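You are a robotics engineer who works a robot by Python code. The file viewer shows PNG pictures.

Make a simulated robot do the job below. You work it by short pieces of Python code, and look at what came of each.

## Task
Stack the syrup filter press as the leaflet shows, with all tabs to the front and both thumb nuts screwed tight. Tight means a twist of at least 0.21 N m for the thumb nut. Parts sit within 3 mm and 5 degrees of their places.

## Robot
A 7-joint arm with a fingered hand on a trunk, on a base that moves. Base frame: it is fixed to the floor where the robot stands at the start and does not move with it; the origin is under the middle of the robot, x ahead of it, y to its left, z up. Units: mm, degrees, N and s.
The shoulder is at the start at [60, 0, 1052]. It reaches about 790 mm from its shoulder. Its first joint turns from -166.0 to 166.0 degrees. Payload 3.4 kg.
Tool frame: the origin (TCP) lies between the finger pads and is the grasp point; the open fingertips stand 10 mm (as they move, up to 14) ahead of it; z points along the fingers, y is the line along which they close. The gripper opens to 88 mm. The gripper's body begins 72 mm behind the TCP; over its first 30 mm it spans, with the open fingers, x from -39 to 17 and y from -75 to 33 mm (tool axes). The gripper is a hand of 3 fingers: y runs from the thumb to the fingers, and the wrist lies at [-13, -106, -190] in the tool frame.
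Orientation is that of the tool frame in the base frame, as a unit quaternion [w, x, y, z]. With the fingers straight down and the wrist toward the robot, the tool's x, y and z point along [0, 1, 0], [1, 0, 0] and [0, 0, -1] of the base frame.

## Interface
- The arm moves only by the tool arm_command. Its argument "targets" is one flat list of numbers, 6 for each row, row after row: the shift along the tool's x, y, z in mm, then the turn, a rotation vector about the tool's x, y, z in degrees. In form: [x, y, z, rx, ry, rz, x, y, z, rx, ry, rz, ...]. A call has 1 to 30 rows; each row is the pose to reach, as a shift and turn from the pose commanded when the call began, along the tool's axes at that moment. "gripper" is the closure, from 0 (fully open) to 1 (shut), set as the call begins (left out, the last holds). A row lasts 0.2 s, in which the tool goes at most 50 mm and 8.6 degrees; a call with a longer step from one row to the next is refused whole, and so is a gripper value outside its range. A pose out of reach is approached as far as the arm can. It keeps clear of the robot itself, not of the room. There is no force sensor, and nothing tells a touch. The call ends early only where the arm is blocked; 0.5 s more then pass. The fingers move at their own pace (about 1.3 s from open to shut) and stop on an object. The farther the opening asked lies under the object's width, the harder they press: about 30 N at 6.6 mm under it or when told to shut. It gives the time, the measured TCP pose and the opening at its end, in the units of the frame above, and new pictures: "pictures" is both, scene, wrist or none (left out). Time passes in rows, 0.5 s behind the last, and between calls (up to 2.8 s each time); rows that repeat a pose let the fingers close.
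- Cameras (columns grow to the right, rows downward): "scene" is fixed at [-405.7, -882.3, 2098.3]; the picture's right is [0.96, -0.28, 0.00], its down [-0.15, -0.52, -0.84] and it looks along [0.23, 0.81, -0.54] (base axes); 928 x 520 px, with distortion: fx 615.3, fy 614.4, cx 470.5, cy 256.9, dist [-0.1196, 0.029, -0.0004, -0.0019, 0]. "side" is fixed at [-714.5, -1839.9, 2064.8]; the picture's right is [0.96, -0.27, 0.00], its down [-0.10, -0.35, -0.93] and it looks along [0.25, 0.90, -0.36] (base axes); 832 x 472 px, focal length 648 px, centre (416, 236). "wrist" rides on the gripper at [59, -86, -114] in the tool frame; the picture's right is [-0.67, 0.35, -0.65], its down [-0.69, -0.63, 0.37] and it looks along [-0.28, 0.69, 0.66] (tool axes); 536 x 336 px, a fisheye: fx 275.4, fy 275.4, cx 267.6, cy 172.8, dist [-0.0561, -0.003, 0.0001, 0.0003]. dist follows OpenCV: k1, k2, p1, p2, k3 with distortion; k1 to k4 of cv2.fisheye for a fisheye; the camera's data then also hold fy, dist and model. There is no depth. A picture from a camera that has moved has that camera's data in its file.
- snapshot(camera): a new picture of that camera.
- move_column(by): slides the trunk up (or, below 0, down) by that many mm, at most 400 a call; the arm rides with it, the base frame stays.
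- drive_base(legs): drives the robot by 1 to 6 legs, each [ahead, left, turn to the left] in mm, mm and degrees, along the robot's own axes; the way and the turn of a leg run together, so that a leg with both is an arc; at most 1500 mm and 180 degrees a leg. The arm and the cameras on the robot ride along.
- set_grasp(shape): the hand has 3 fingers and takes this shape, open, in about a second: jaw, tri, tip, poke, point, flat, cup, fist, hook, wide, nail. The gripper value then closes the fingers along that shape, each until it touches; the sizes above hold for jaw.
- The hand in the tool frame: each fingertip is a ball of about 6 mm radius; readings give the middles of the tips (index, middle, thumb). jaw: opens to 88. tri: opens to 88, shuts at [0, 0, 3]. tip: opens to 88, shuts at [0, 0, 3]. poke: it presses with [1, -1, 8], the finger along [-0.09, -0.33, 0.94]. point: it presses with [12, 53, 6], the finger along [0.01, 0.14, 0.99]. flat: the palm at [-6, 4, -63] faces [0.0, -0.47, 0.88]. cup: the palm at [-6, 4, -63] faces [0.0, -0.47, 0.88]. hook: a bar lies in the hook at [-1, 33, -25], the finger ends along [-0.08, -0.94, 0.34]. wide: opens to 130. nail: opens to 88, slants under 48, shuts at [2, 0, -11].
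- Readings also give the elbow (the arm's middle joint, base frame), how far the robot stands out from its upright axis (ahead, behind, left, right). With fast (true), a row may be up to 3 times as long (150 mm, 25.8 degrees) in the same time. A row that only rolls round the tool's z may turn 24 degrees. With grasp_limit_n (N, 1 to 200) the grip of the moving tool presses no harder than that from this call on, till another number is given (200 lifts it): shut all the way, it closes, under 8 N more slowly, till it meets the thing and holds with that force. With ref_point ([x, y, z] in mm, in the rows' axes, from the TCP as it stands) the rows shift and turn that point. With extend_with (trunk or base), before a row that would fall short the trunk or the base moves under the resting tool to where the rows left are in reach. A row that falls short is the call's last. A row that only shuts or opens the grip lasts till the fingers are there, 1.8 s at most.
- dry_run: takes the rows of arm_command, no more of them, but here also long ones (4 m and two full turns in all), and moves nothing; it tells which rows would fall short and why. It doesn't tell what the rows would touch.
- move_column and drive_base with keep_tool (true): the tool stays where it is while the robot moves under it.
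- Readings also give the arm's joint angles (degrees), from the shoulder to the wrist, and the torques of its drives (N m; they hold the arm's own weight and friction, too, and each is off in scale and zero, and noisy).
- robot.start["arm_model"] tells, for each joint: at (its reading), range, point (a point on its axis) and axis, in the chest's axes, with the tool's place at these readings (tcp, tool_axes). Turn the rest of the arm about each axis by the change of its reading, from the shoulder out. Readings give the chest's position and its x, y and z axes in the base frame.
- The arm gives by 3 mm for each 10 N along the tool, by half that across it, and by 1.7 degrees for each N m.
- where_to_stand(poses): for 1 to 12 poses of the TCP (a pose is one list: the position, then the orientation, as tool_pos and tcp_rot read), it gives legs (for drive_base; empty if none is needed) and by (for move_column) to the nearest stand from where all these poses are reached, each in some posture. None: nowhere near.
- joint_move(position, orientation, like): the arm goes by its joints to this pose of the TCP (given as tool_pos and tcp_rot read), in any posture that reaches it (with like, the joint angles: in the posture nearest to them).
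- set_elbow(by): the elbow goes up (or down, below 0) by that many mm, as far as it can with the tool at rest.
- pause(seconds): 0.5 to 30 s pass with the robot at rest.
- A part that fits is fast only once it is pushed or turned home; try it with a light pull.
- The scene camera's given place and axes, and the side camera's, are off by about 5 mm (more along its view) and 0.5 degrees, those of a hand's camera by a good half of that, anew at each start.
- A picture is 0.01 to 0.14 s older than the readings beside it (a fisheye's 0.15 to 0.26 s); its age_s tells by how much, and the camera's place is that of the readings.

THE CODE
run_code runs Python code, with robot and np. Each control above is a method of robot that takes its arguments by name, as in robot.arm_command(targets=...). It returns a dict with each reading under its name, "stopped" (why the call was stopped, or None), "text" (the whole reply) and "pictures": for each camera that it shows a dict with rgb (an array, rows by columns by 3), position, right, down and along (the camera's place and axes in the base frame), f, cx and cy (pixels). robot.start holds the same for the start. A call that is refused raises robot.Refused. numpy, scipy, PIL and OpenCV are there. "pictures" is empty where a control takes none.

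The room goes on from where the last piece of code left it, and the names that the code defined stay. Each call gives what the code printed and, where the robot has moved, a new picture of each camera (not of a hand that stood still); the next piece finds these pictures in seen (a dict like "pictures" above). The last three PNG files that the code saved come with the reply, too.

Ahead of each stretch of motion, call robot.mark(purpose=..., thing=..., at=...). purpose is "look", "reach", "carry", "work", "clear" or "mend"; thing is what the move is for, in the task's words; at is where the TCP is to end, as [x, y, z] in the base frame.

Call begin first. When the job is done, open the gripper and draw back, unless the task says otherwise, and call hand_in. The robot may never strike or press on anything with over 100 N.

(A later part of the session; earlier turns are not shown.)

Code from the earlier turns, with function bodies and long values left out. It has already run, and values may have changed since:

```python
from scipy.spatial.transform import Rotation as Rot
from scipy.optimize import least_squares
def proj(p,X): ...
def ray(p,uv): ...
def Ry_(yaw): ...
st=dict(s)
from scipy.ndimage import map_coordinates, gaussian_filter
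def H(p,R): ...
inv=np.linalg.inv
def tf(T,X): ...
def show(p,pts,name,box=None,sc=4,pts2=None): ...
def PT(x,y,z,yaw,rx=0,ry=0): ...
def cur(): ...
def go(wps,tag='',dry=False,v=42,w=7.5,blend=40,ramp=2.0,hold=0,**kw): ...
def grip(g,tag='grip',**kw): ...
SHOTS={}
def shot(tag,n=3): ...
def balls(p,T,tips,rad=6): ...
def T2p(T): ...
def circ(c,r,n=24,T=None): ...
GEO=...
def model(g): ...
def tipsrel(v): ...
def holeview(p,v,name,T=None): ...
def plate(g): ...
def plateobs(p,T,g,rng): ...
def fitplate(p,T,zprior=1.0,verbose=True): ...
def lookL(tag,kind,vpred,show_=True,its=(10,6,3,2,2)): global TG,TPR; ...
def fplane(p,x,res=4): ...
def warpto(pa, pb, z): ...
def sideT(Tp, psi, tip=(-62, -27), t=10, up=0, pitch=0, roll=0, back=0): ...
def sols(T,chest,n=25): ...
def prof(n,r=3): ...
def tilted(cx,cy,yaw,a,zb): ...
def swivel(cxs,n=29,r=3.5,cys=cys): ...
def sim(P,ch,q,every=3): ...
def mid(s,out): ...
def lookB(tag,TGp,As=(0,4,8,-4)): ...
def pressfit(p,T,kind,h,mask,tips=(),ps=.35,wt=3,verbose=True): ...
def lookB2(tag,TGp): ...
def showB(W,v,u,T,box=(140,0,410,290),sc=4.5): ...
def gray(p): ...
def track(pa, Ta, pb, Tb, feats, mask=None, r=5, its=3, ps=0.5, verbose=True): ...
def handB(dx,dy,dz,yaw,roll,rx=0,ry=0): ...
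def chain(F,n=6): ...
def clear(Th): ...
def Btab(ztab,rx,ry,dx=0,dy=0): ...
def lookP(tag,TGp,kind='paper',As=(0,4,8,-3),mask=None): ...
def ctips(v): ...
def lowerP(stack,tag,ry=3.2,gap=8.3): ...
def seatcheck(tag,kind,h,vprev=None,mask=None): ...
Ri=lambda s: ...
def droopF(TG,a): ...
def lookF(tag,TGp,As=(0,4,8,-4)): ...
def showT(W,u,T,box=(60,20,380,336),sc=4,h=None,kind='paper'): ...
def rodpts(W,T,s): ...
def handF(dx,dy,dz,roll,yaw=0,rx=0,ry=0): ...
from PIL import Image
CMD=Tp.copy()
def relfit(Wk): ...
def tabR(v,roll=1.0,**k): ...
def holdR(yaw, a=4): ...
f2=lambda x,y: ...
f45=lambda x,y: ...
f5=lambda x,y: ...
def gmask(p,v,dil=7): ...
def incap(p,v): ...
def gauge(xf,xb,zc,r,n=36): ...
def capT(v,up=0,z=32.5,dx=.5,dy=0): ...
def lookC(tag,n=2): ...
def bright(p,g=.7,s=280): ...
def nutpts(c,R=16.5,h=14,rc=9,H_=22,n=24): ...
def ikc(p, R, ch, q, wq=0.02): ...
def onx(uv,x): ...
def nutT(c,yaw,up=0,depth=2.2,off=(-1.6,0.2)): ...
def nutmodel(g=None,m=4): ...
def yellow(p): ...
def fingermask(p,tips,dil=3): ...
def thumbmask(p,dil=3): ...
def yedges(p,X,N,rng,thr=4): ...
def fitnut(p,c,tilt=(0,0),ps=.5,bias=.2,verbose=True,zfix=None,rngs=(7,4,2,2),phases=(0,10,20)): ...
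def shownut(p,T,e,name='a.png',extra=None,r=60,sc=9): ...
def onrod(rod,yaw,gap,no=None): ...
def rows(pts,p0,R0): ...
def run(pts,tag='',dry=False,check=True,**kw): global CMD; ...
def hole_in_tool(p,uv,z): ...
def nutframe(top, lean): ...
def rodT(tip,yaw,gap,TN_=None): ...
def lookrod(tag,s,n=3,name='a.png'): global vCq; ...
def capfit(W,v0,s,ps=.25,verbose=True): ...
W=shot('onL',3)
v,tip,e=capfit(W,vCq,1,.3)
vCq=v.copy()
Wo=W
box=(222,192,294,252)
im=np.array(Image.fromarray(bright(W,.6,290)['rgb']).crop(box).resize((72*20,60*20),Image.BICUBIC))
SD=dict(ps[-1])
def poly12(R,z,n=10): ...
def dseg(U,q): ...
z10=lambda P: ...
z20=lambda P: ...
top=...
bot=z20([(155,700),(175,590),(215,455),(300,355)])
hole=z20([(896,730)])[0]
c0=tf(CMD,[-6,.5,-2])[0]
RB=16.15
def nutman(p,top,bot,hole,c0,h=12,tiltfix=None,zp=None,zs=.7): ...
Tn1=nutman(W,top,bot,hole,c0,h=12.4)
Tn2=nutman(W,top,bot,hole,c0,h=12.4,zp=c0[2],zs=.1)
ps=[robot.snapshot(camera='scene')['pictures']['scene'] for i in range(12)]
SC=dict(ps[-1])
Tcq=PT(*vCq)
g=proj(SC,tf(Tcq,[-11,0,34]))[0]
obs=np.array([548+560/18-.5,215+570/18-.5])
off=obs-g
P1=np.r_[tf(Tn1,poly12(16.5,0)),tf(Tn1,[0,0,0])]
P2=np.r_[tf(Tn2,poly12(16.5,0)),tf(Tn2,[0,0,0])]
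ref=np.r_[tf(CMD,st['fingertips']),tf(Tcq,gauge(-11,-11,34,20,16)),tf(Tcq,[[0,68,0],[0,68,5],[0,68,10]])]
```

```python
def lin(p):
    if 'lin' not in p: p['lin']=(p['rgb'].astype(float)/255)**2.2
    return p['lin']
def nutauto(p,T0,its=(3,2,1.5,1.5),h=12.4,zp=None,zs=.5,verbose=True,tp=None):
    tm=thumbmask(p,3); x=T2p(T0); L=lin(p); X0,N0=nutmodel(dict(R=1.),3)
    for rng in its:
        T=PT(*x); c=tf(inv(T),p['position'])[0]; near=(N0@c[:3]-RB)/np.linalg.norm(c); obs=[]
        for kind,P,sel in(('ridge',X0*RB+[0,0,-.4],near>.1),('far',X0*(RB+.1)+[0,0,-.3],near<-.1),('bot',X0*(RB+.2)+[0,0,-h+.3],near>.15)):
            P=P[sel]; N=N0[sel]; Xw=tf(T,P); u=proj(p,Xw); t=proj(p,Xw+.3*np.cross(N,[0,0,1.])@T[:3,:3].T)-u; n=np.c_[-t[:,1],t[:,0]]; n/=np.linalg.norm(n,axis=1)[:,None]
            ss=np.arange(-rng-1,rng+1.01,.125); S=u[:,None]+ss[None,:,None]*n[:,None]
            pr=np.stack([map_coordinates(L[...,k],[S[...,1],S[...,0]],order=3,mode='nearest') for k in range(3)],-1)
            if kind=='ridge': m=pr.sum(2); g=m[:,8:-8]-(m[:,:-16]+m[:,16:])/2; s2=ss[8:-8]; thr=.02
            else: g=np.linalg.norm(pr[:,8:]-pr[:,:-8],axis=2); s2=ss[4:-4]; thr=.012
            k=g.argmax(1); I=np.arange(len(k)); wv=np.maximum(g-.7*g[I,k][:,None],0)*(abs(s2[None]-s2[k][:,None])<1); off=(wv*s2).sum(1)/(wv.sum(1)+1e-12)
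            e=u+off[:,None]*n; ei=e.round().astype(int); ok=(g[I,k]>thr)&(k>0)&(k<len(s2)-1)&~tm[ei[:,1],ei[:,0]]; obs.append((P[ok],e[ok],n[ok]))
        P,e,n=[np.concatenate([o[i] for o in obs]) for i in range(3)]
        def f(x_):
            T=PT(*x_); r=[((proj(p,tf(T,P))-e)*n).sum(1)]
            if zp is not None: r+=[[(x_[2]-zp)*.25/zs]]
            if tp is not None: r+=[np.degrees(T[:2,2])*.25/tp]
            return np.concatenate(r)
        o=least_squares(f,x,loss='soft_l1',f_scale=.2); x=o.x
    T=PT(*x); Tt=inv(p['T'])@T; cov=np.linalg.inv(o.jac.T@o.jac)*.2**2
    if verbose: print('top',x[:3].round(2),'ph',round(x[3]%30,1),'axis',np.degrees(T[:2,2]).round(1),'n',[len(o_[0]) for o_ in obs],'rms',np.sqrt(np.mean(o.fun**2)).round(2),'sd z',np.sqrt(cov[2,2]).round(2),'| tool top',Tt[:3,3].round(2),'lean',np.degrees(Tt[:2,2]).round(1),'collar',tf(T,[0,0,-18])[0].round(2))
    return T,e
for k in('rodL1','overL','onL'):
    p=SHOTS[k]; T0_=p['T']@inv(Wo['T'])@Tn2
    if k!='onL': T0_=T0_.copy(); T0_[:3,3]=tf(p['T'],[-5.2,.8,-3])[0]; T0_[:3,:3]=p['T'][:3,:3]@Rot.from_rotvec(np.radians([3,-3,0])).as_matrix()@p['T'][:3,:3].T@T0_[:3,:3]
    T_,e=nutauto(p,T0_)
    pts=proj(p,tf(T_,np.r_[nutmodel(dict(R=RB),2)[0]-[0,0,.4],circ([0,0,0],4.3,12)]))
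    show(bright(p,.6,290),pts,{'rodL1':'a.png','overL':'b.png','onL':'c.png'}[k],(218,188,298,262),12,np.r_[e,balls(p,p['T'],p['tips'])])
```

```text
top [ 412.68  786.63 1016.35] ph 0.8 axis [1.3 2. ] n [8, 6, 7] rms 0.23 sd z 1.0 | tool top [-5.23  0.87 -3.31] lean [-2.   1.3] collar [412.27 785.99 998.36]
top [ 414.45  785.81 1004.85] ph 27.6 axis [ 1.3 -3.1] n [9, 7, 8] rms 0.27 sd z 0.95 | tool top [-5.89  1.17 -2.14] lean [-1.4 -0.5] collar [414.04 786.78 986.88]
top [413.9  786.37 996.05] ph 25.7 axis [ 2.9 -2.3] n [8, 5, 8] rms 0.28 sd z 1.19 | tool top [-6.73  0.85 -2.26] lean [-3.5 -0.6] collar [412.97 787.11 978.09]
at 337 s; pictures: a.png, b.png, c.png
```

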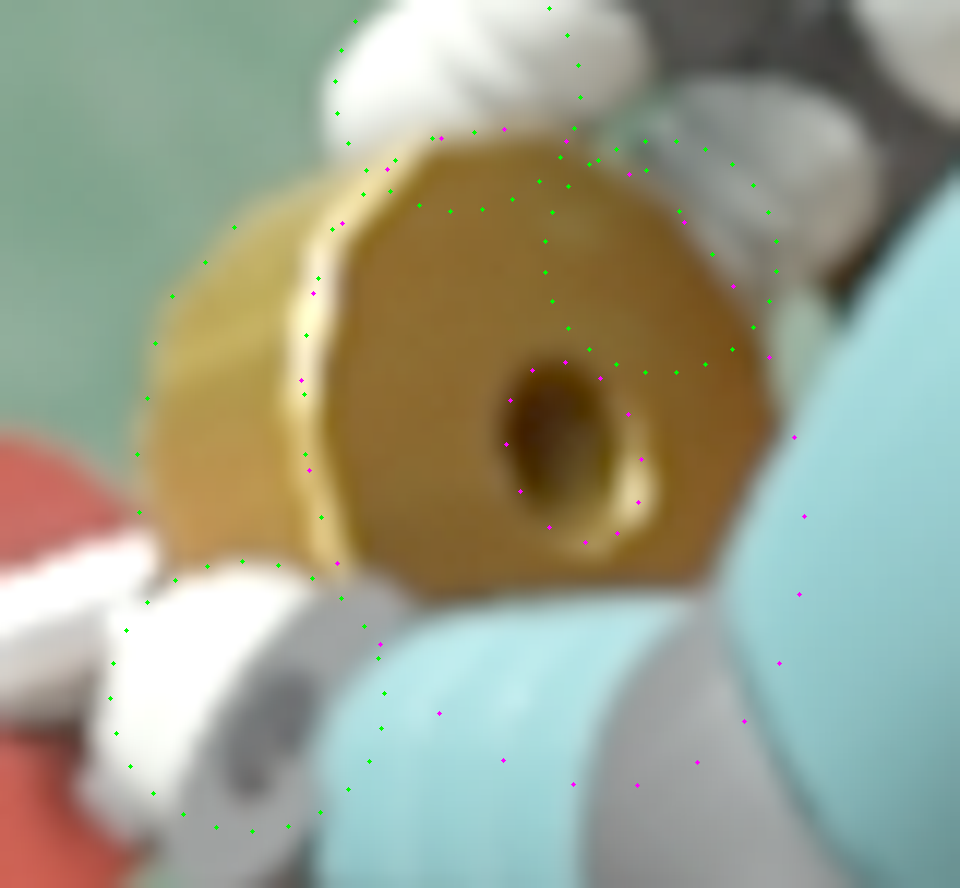

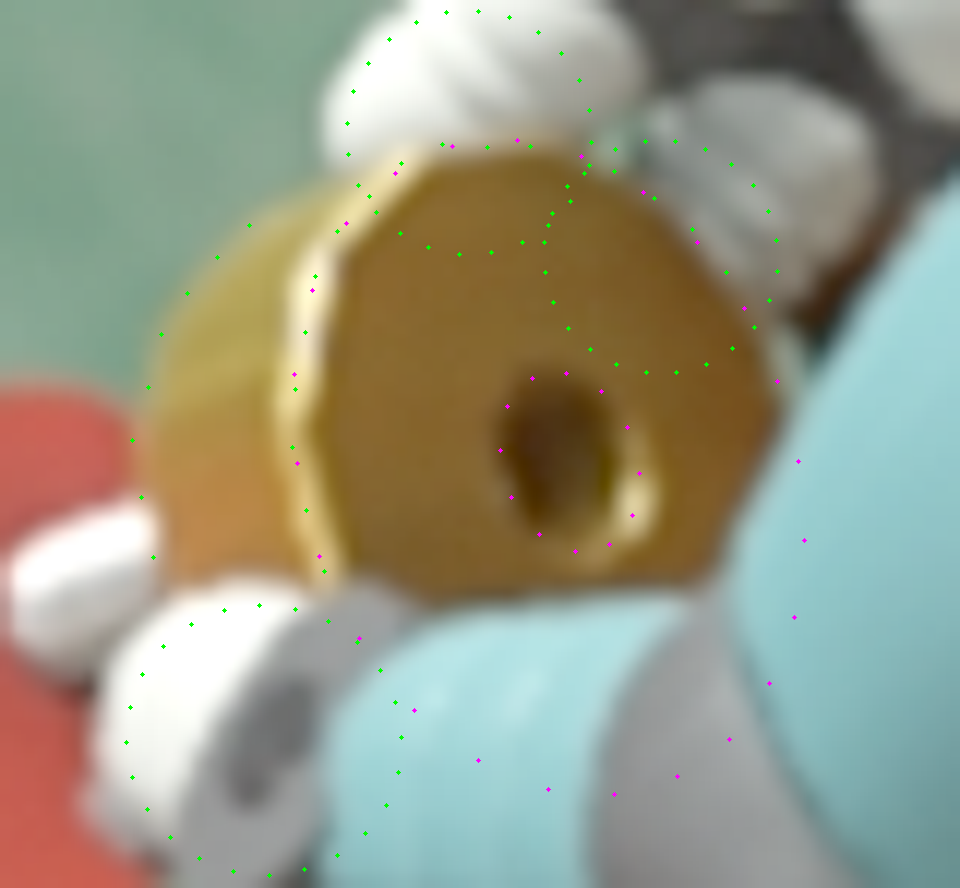

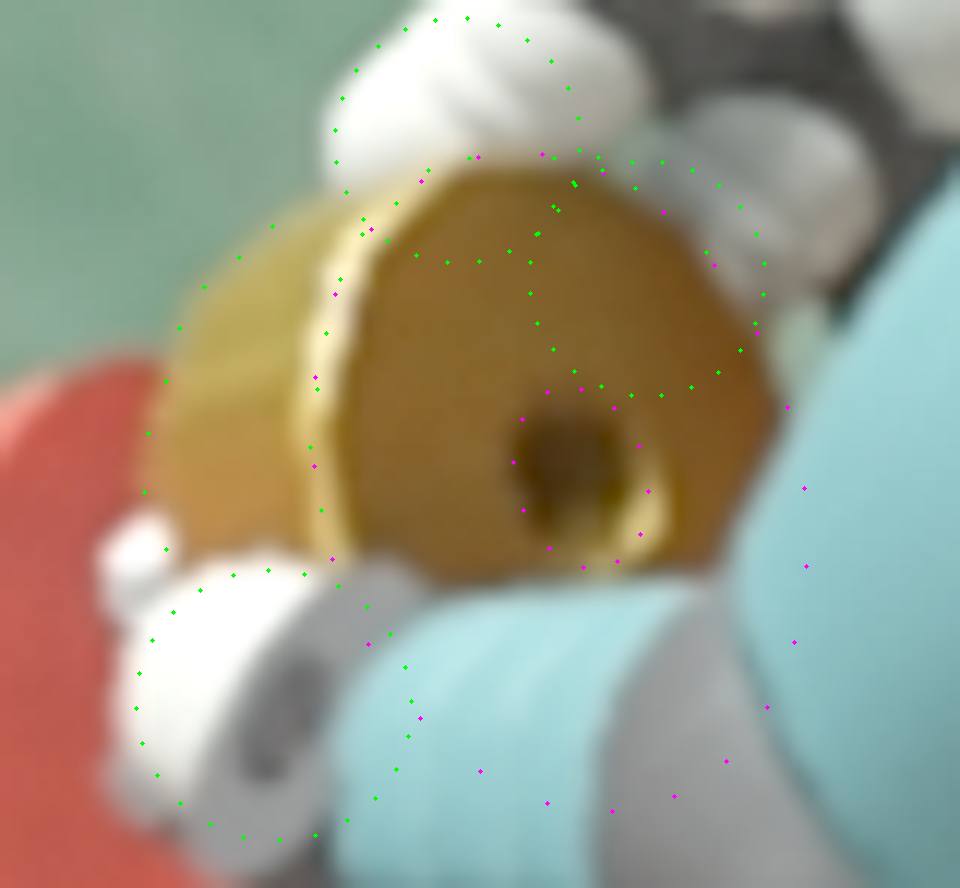

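```python
Tn_=T_; TN=nutframe([-6.7,.85,-2.3],(-3.4,.4)); tipL=np.array([413.1,786.8,980.5])
print((CMD@TN)[:3,3]-tipL)
robot.mark(purpose='work',thing='thumb nut',at=[float(x) for x in rodT(tipL,-30,-4)[0]])
pts=[rodT(tipL,y,g) for y,g in((114,-2.9),(111,-3.5),(105,-4),(98,-4.2),(90,-4.3),(82,-4.4),(74,-4.5),(66,-4.6),(59,-4.6),(55,-4.6))]
run(pts,'startL')
def lookN(tag,s,T0=None,n=3,name='a.png',zs=None):
    global vCq,TNm
    W=shot(tag,n); v,tip,e=capfit(W,vCq,s,.3); vCq=v.copy(); best=None
    for ph in(0,10,20):
        T0_=W['T']@TN@H([0,0,-18],np.diag([1.,-1,-1]))@PT(0,0,0,ph)
        T_,e2=nutauto(W,T0_,its=(4,3,2,1.5,1.5),verbose=False); x=np.mean(np.minimum([min(abs(dseg(proj(W,tf(T_,poly12(RB+.1,z))),q)) for z in(-.35,-12.1)) for q in e2],.6))-.01*len(e2)
        if best is None or x<best[0]: best=(x,T_)
    T_,e2=nutauto(W,best[1],its=(1.5,)); print('collar-tip',(tf(T_,[0,0,-18])[0]-tip).round(2),'tips',st['fingertips'])
    pts=proj(W,tf(T_,np.r_[nutmodel(dict(R=RB),2)[0]-[0,0,.4],circ([0,0,0],4.3,12)]))
    rod=np.concatenate([proj(W,circ([0,s*68.05,z],4,10,PT(*v))) for z in(0,)])
    show(bright(W,.6,290),pts,name,(200,175,305,275),10,np.r_[e2,rod]); return W,T_,tip
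W,T_,tip=lookN('startL',1)
```

```text
[-0.01  0.02 -2.39]
startL | t 339.7 cmd [407.26 789.88 991.2 ] [55.01 -0.4  -3.39] dev [-0.6  0.  -0.9 -0.2 -0.  -0.1] w 22.2 q [-22.8, 30.6, 40.2, 88.5, -38.8, 33.6, 22.7] tq [-0.25, -8.58, 2.8, -5.71, -0.17, -0.49, 0.07] 
cap [435.61 722.63 966.56  20.21   0.18   0.55   0.94] n 58 mad 0.12 tip [412.26 786.5  982.08]
top [412.75 785.89 992.8 ] ph 23.3 axis [ 0.2 -0.6] n [6, 6, 7] rms 0.26 sd z 1.06 | tool top [-6.87 -0.1  -1.2 ] lean [-3.9 -0. ] collar [412.69 786.08 974.8 ]
collar-tip [ 0.43 -0.41 -7.27] tips [[4.7, 15.0, 3.0], [-8.5, 17.6, 3.6], [1.8, -17.6, 2.2]]
at 340 s; pictures: scene, wrist, side, a.png
```

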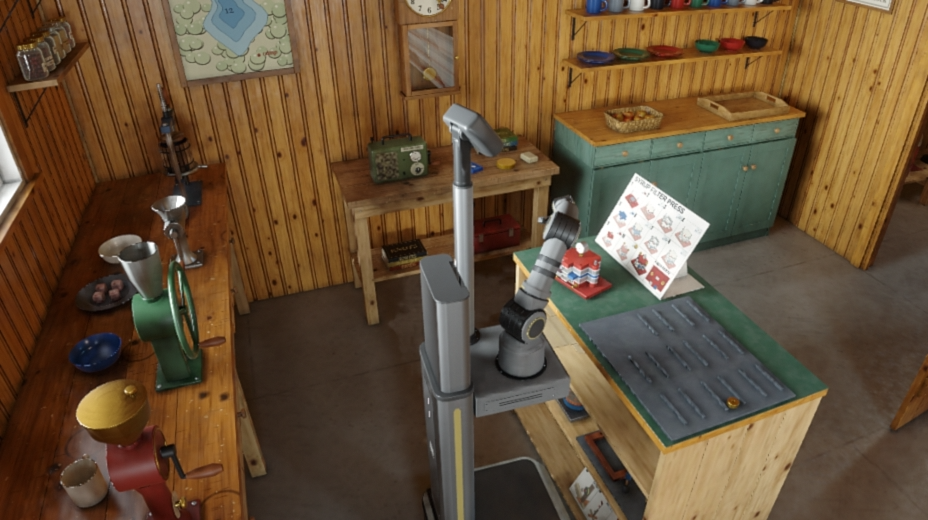

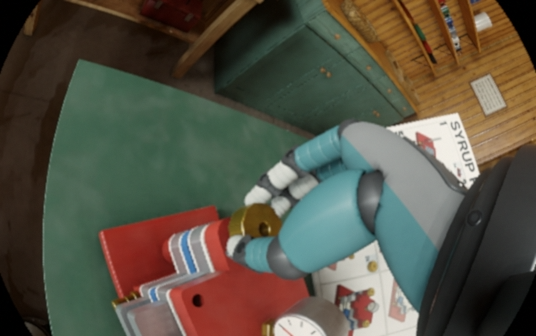

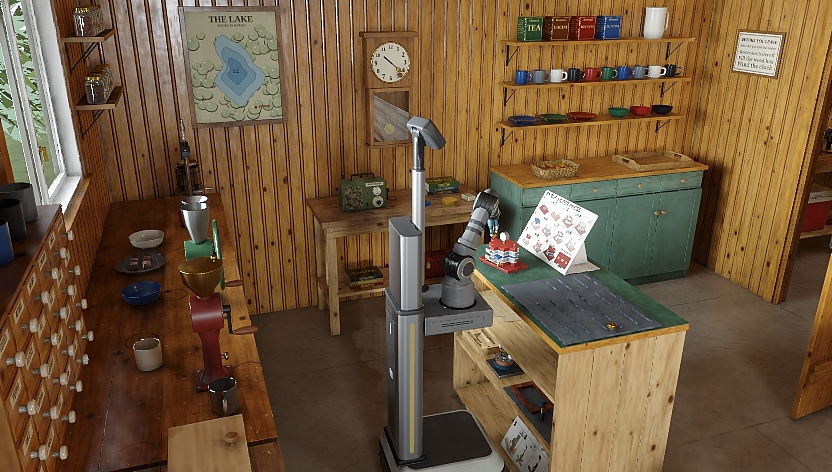

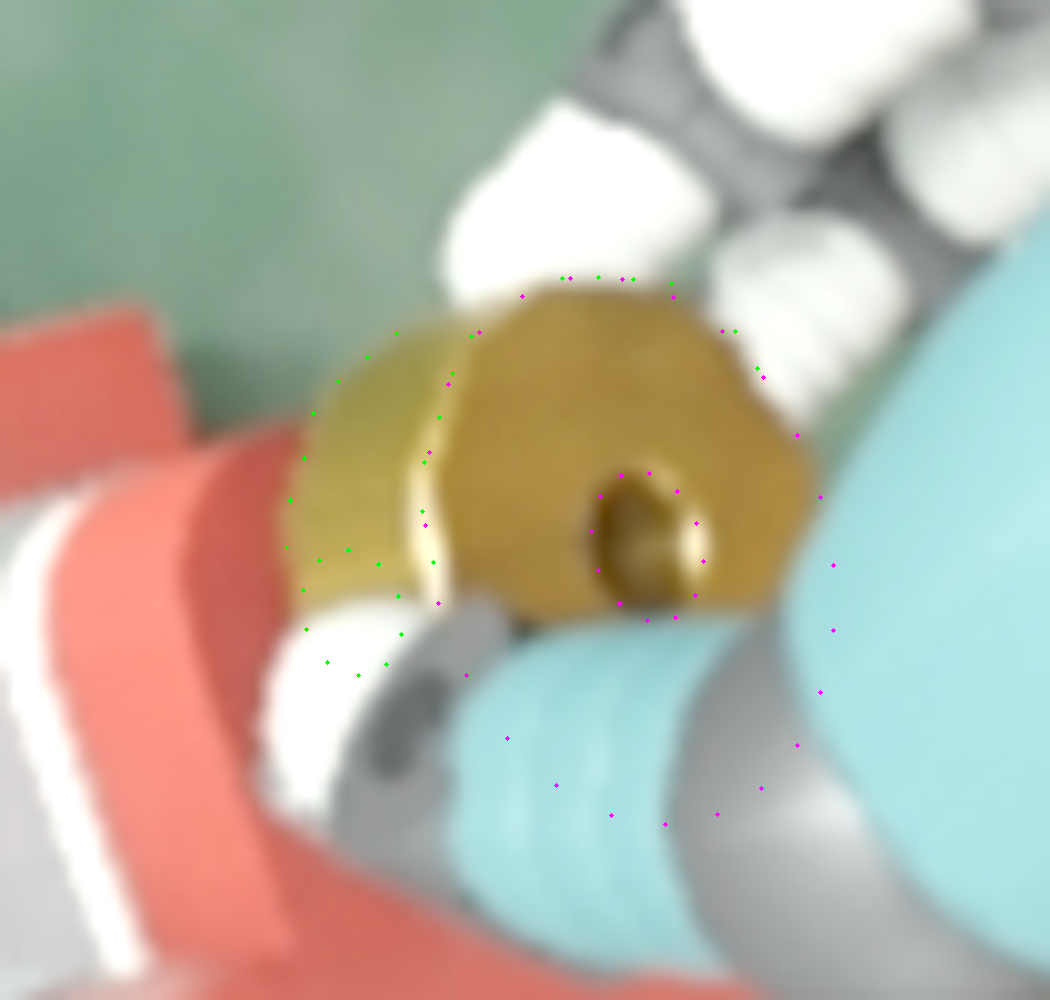

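```python
TN=nutframe([-6.85,.1,-1.4],(-3.7,.1)); tipL=np.array([412.5,786.3,982.0]); print((CMD@TN)[:3,3]-tipL)
ys=55-85*prof(12,2)
pts=[rodT(tipL,y,-7.1-3.2*min(1,(55-y)/60)) for y in ys]
run(pts,'turnL')
W,T_,tip=lookN('turnL',1)
```

```text
[ 0.32 -0.09 -6.99]
turnL | t 342.8 cmd [415.79 792.19 987.86] [-30.    -0.1   -3.69] dev [-0.2 -0.6  0.8  0.1  0.  -0. ] w 23.2 q [-59.1, 57.7, 14.6, 36.8, -48.6, 94.5, 96.1] tq [-0.77, -10.43, 1.25, -4.72, -0.08, 0.28, -0.02] 
cap [436.62 722.89 964.5   19.62   0.12   0.2    0.72] n 95 mad 0.13 tip [413.83 786.98 979.93]
top [411.89 785.33 987.45] ph 27.8 axis [-2.4 -6. ] n [8, 7, 8] rms 0.42 sd z 1.3 | tool top [-7.85  0.05  0.92] lean [-10.1   1.1] collar [412.63 787.22 969.57]
collar-tip [ -1.21   0.24 -10.37] tips [[4.5, 16.4, 3.4], [-8.6, 18.5, 4.6], [0.2, -17.8, 1.9]]
at 343 s; pictures: scene, wrist, side, a.png
```

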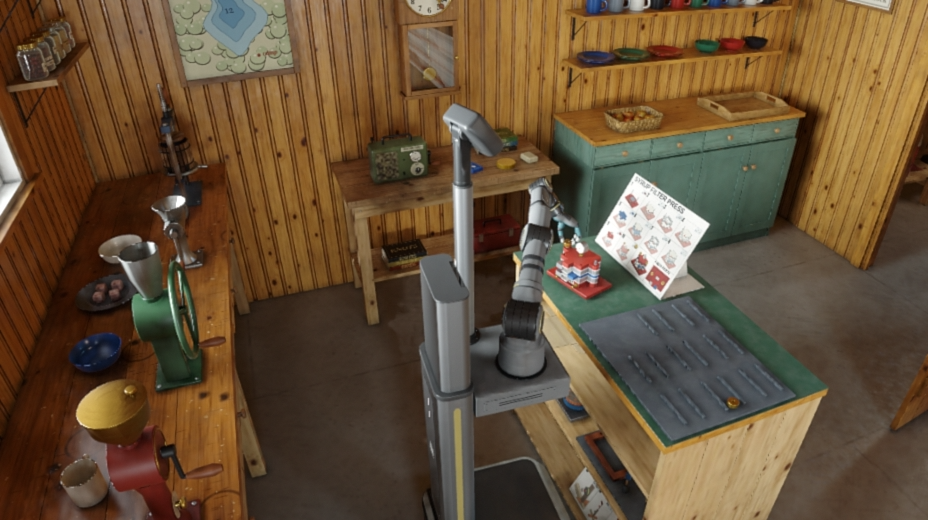

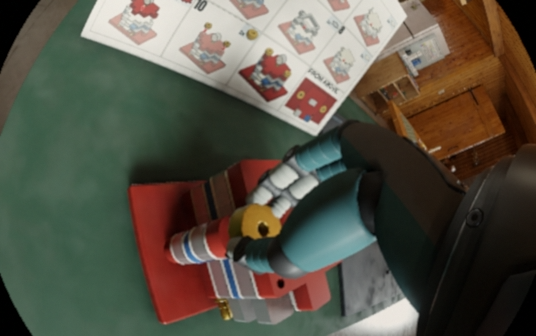

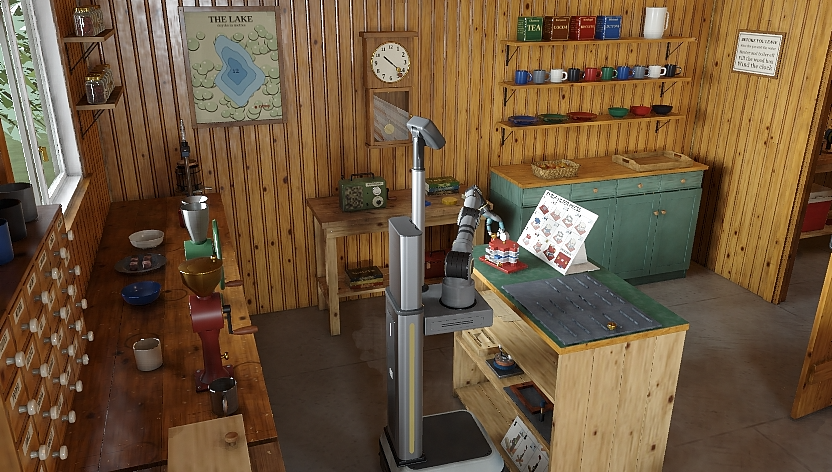

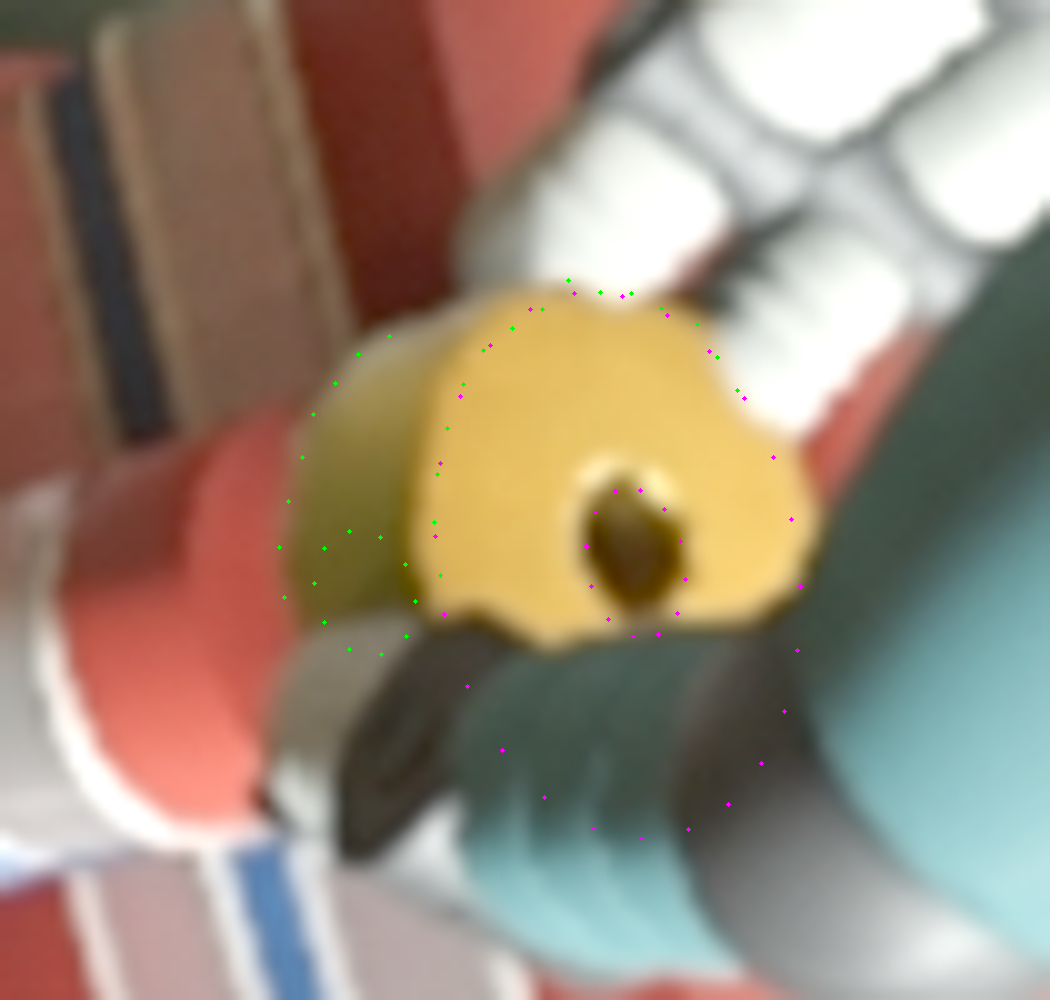

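```python
def nutz(W,v,s,uv):
    T=PT(*v); a=tf(T,[0,s*68.05,0])[0]; d=T[:3,2]; c=W['position']; r=ray(W,np.array(uv))[0]
    A=np.c_[d,-r]; k=np.linalg.lstsq(A,c-a,rcond=None)[0]; miss=np.linalg.norm(a+k[0]*d-c-k[1]*r); print('nut top over cap',round(k[0],2),'collar gap',round(k[0]-18,2),'miss',round(miss,2)); return k[0]
nutz(W,vCq,1,(262.7,228.5)); nutz(SHOTS['startL'],[435.61,722.63,966.56,20.21,.18,.55],1,(264.4,229.0))
grip(0.52,'relL')
W=shot('relL',4); v,tip,e=capfit(W,vCq,1,.3); vCq=v.copy()
show(bright(W,.7,270),e,'a.png',(110,130,360,336),6,proj(W,tf(PT(*v),model(GEO['cap'])[0][::2])))
show(bright(W,.7,270),None,'b.png',(200,175,305,275),10)
```

```text
nut top over cap 23.76 collar gap 5.76 miss 1.07
nut top over cap 26.3 collar gap 8.3 miss 0.61
relL | t 344.1 cmd [415.79 792.19 987.86] [-30.    -0.1   -3.69] dev [-0.7 -0.4  0.5  0.1  0.  -0. ] w 40.8 q [-59.1, 57.7, 14.6, 36.9, -48.5, 94.5, 96.2] tq [-0.11, -11.22, 0.68, -5.32, -0.52, 0.06, 0.03] 
[[5.6, 26.4, 3.1], [-9.4, 27.2, 3.4], [0.1, -26.4, 1.4]]
cap [437.24 723.07 965.25  19.87   0.25   0.01   0.75] n 76 mad 0.13 tip [414.14 787.01 980.85]
at 344 s; pictures: scene, wrist, side, a.png, b.png
```

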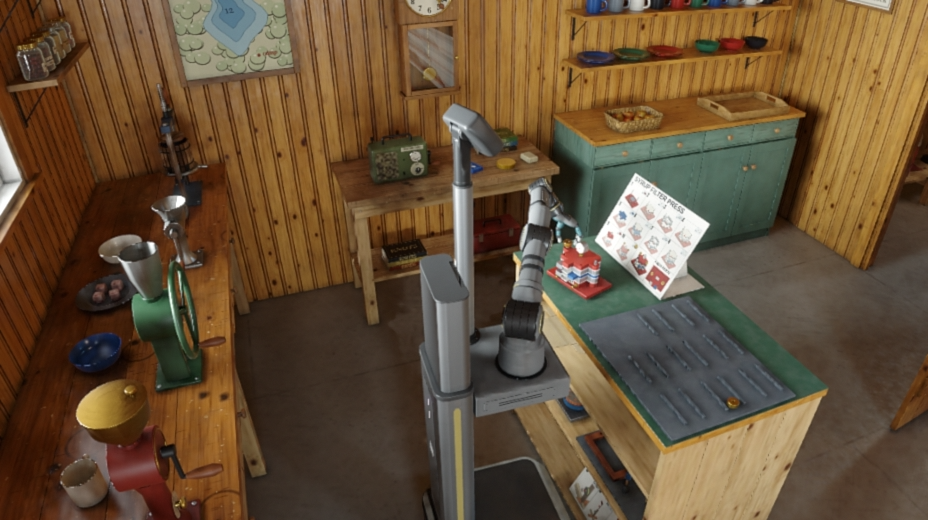

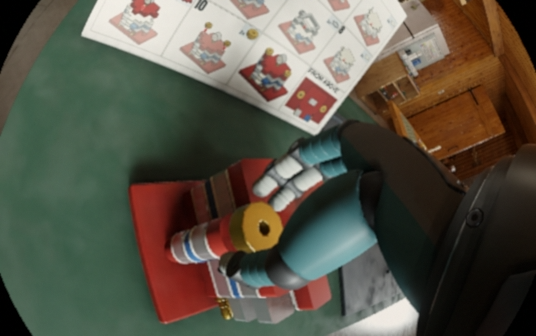

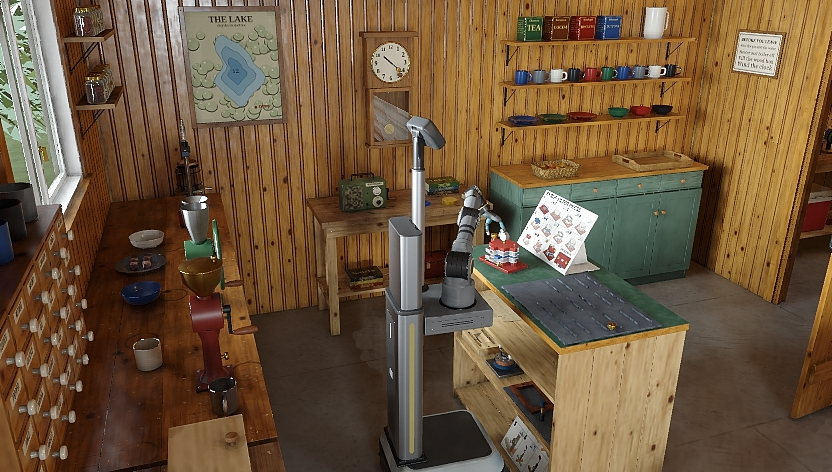

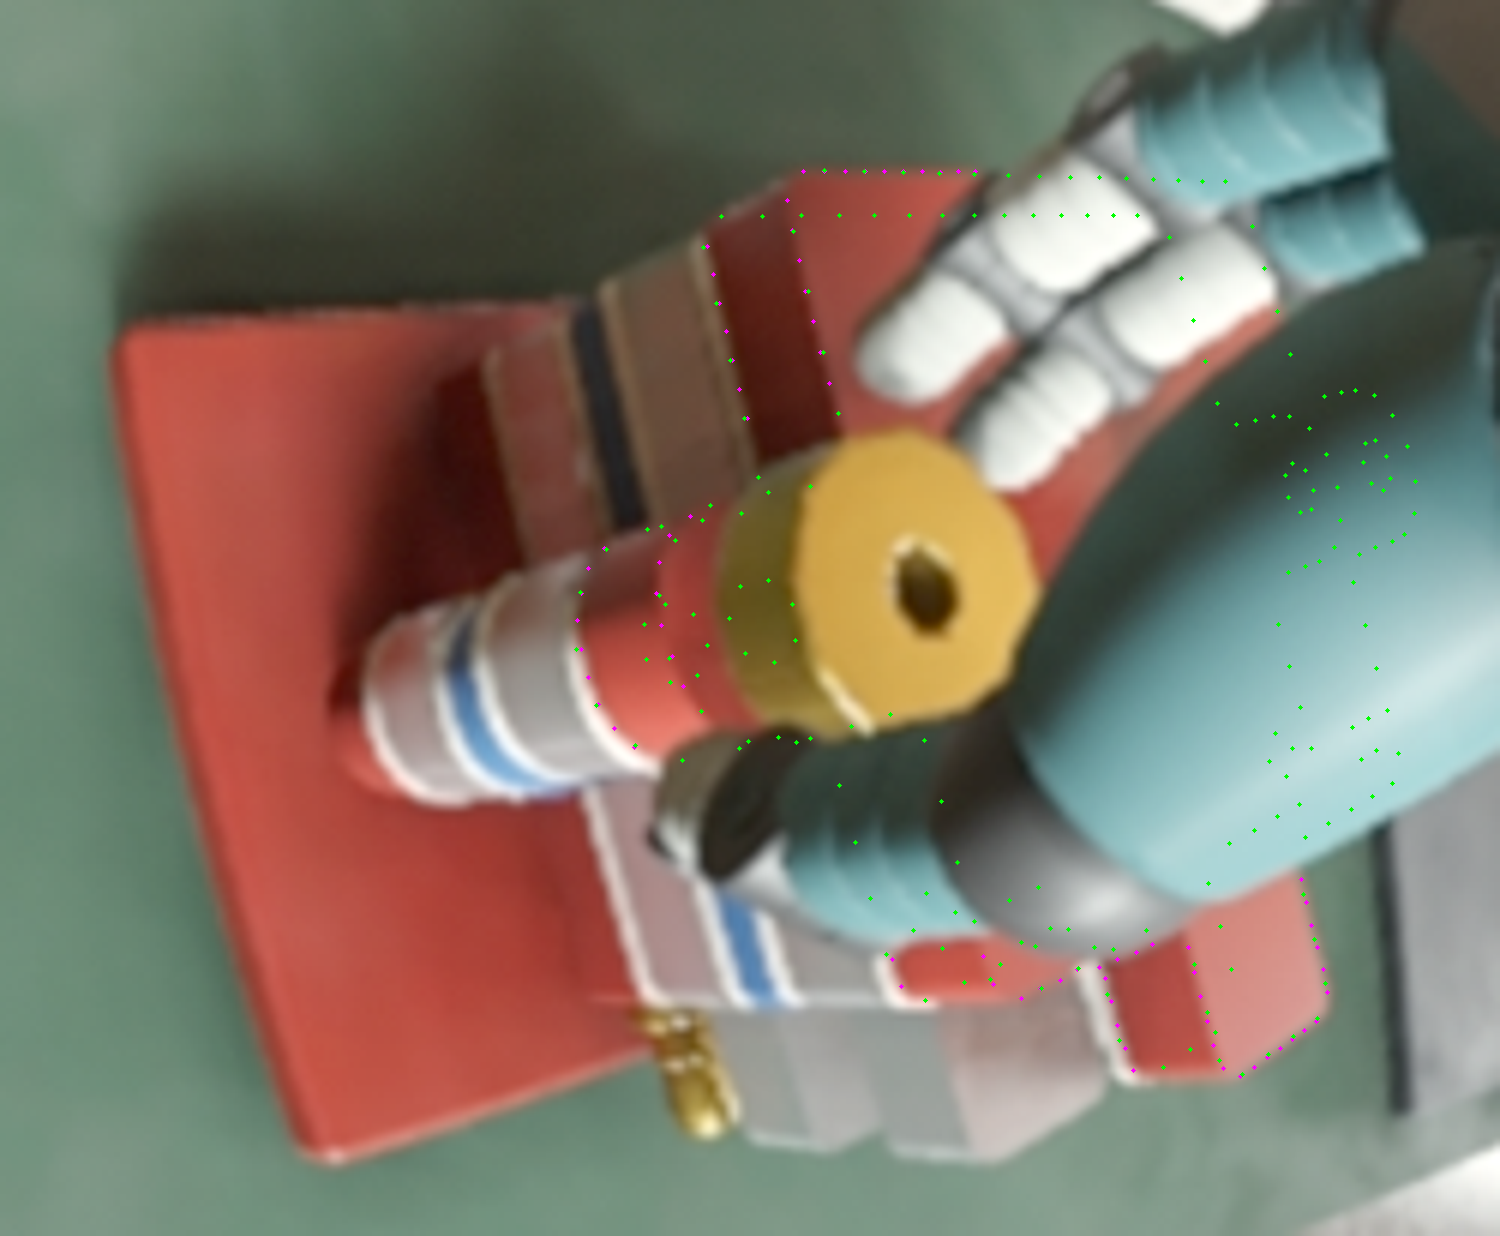

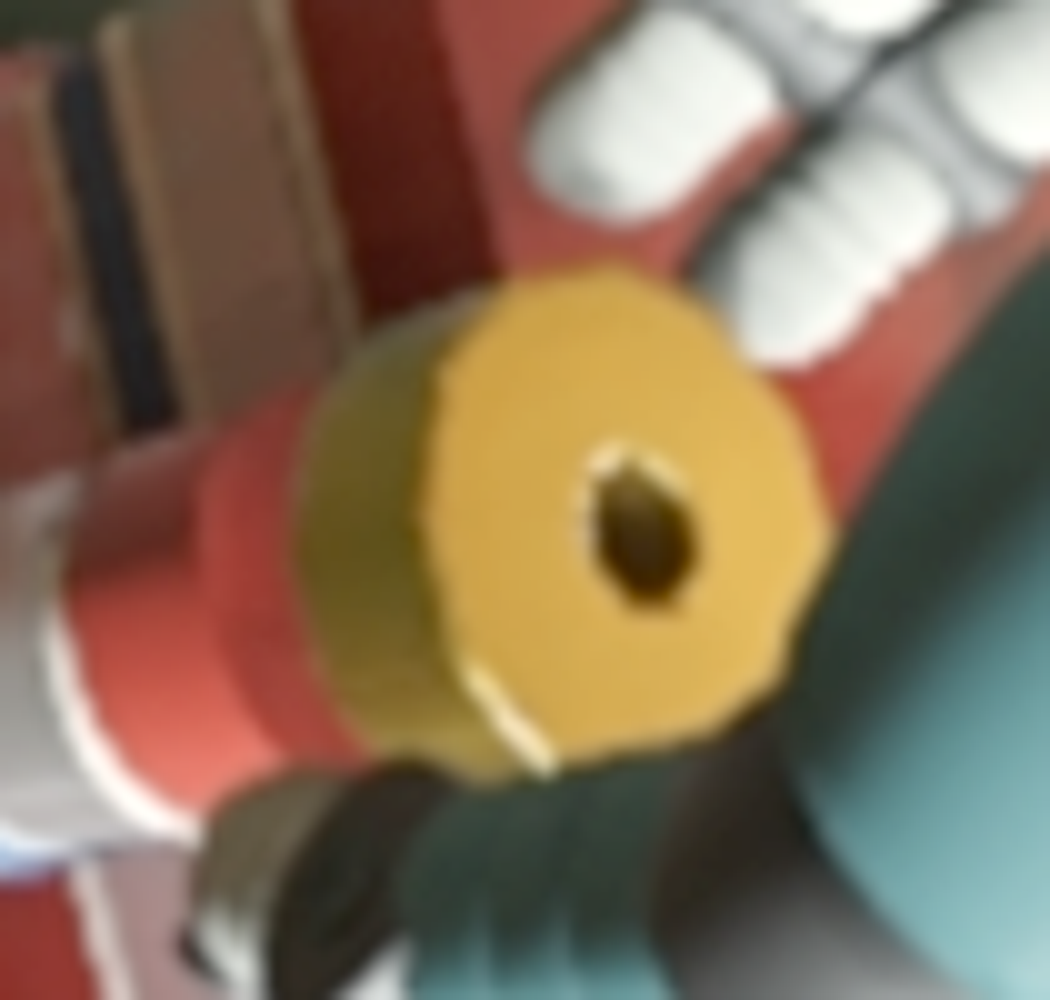

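```python
nutz(W,vCq,1,(263.2,227.2))
p0,R0=cur(); N2=np.array([585,30,886.2])
robot.mark(purpose='reach',thing='thumb nut',at=[float(x) for x in nutT(N2,-62)[0]])
wps=[(p0+[0,-3,62],Ry_(-26)),([500,560,1050],Ry_(-32)),([580,120,965],Ry_(-56)),nutT(N2,-62,up=22,off=(-.5,.4))]
go(wps,'preN2',v=47,w=7.5,blend=28,gripper=0.48)
W=shot('preN2',4)
c0=N2; Tn,e=fitnut(W,c0,zfix=886.2,rngs=(10,7,4,2,2)); shownut(W,Tn,e,extra=balls(W,CMD,st['fingertips']))
```

```text
nut top over cap 23.4 collar gap 5.4 miss 0.7
preN2 | t 349.5 cmd [585.25  30.59 906.  ] [-62.   0.   0.] dev [ 1.9 -2.4 -0.5  0.   0.   0.2] w 44.4 q [21.6, 45.9, -9.5, 72.5, -25.1, 33.6, 52.9] tq [-0.28, -10.5, -1.11, -5.2, -0.22, -0.3, 0.07] 
nut [583.16  35.49 886.2   20.5 ] axis [ 0.23 -0.13] n 36 res 0.125 in tool [ 0.46 -5.31 19.8 ]
at 349 s; pictures: scene, wrist, side, a.png
```

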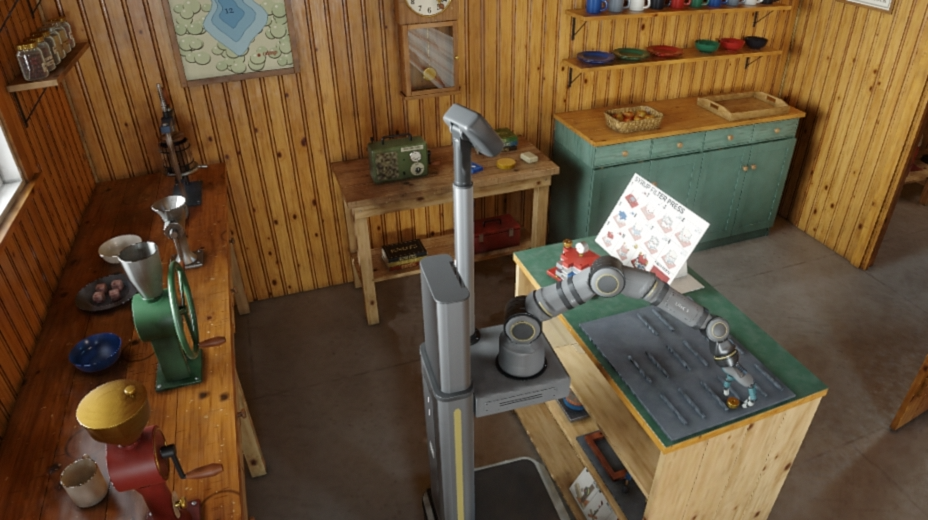

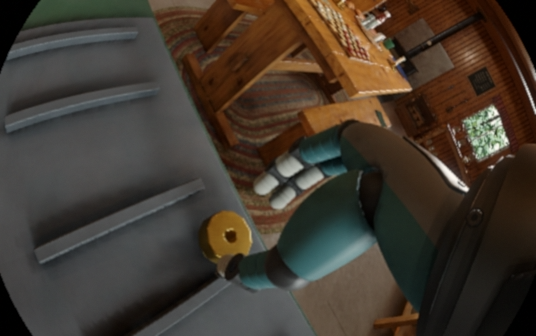

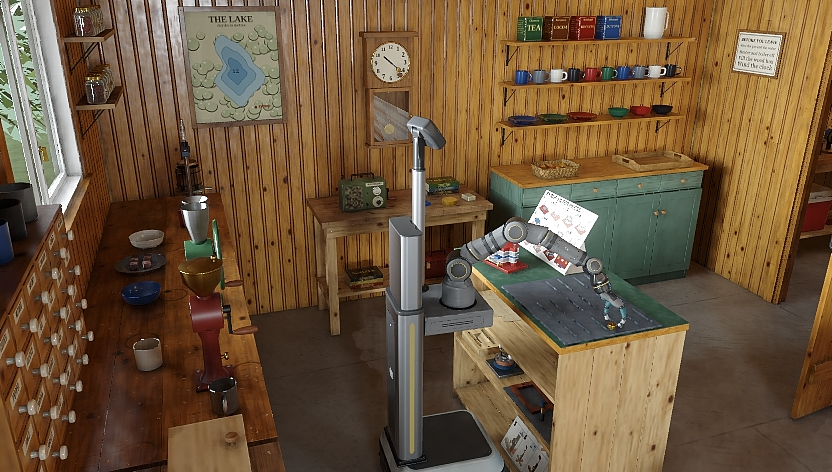

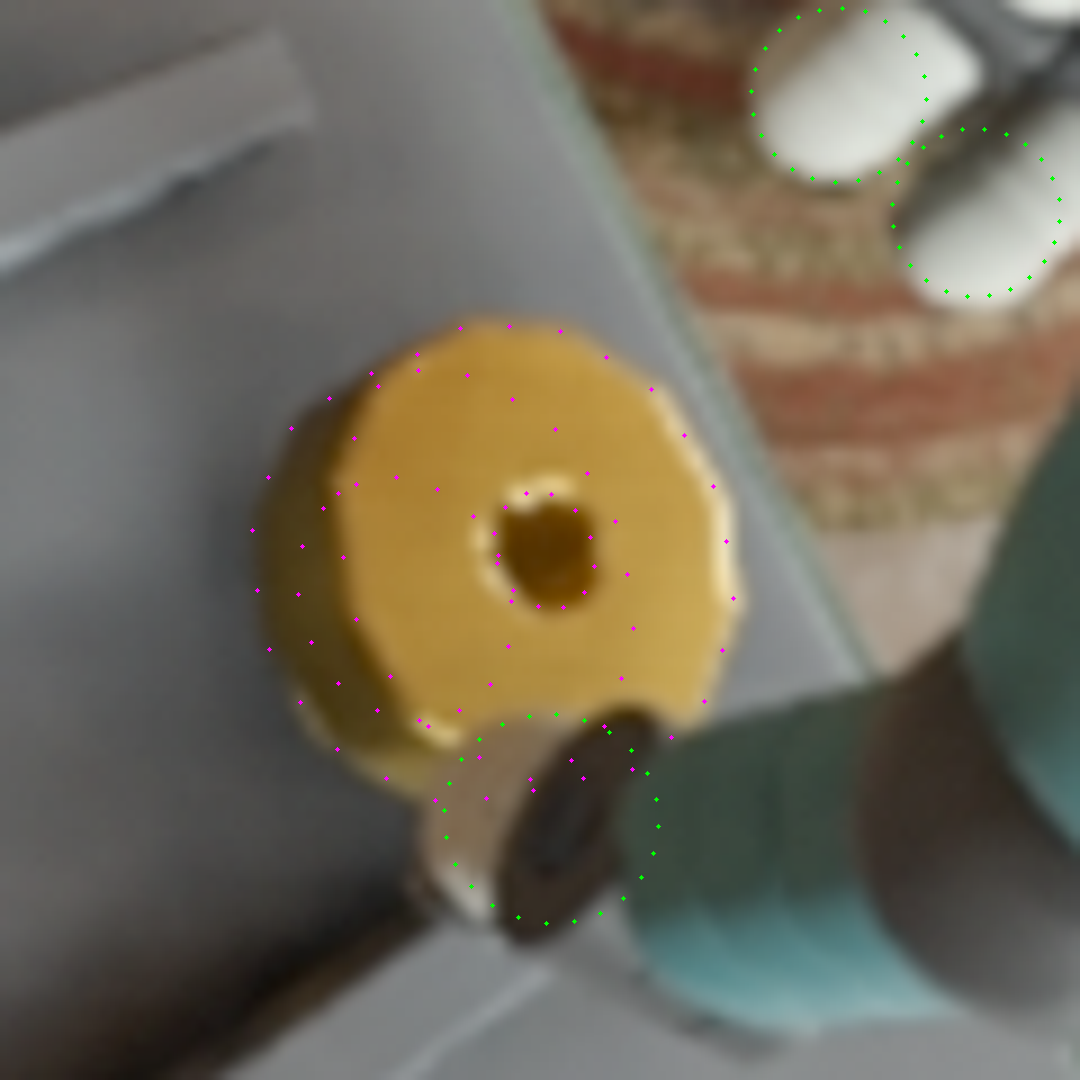

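```python
Tf,e=fitnut(W,Tn[:3,3]); 
N2=np.array([583.2,35.3,886.6])
go([nutT(N2,-62,up=11,depth=2.6,off=(-.3,.4)),nutT(N2,-62,depth=2.6,off=(-.3,.4))],'atN2',v=9,ramp=1.5,blend=5)
W=shot('atN2',4); Tn,e=fitnut(W,N2,zfix=886.4); shownut(W,Tn,e,extra=balls(W,CMD,st['fingertips']))
T_,e2=nutauto(W,Tn,tp=.3)
```

```text
nut [583.22  34.99 885.6   19.06] axis [0.57 0.08] n 36 res 0.113 in tool [ 0.27 -4.84 20.4 ]
atN2 | t 351.0 cmd [583.28  35.79 884.  ] [-62.   0.   0.] dev [-0.1 -0.6  0.1  0.   0.   0.2] w 44.4 q [19.9, 47.0, -11.2, 75.2, -26.0, 30.4, 55.7] tq [-0.12, -9.99, -1.11, -5.66, -0.14, -0.19, 0.03] 
nut [583.92  33.97 886.41  -8.16] axis [ 0.6  -0.69] n 36 res 0.218 in tool [-0.28  1.91 -2.41]
top [583.82  34.66 888.51] ph 22.3 axis [-0.4 -3.4] n [11, 9, 6] rms 0.77 sd z 0.43 | tool top [-0.05  1.26 -4.51] lean [-1.9  2.8] collar [583.94  35.73 870.54]
at 351 s; pictures: scene, wrist, side, a.png
```

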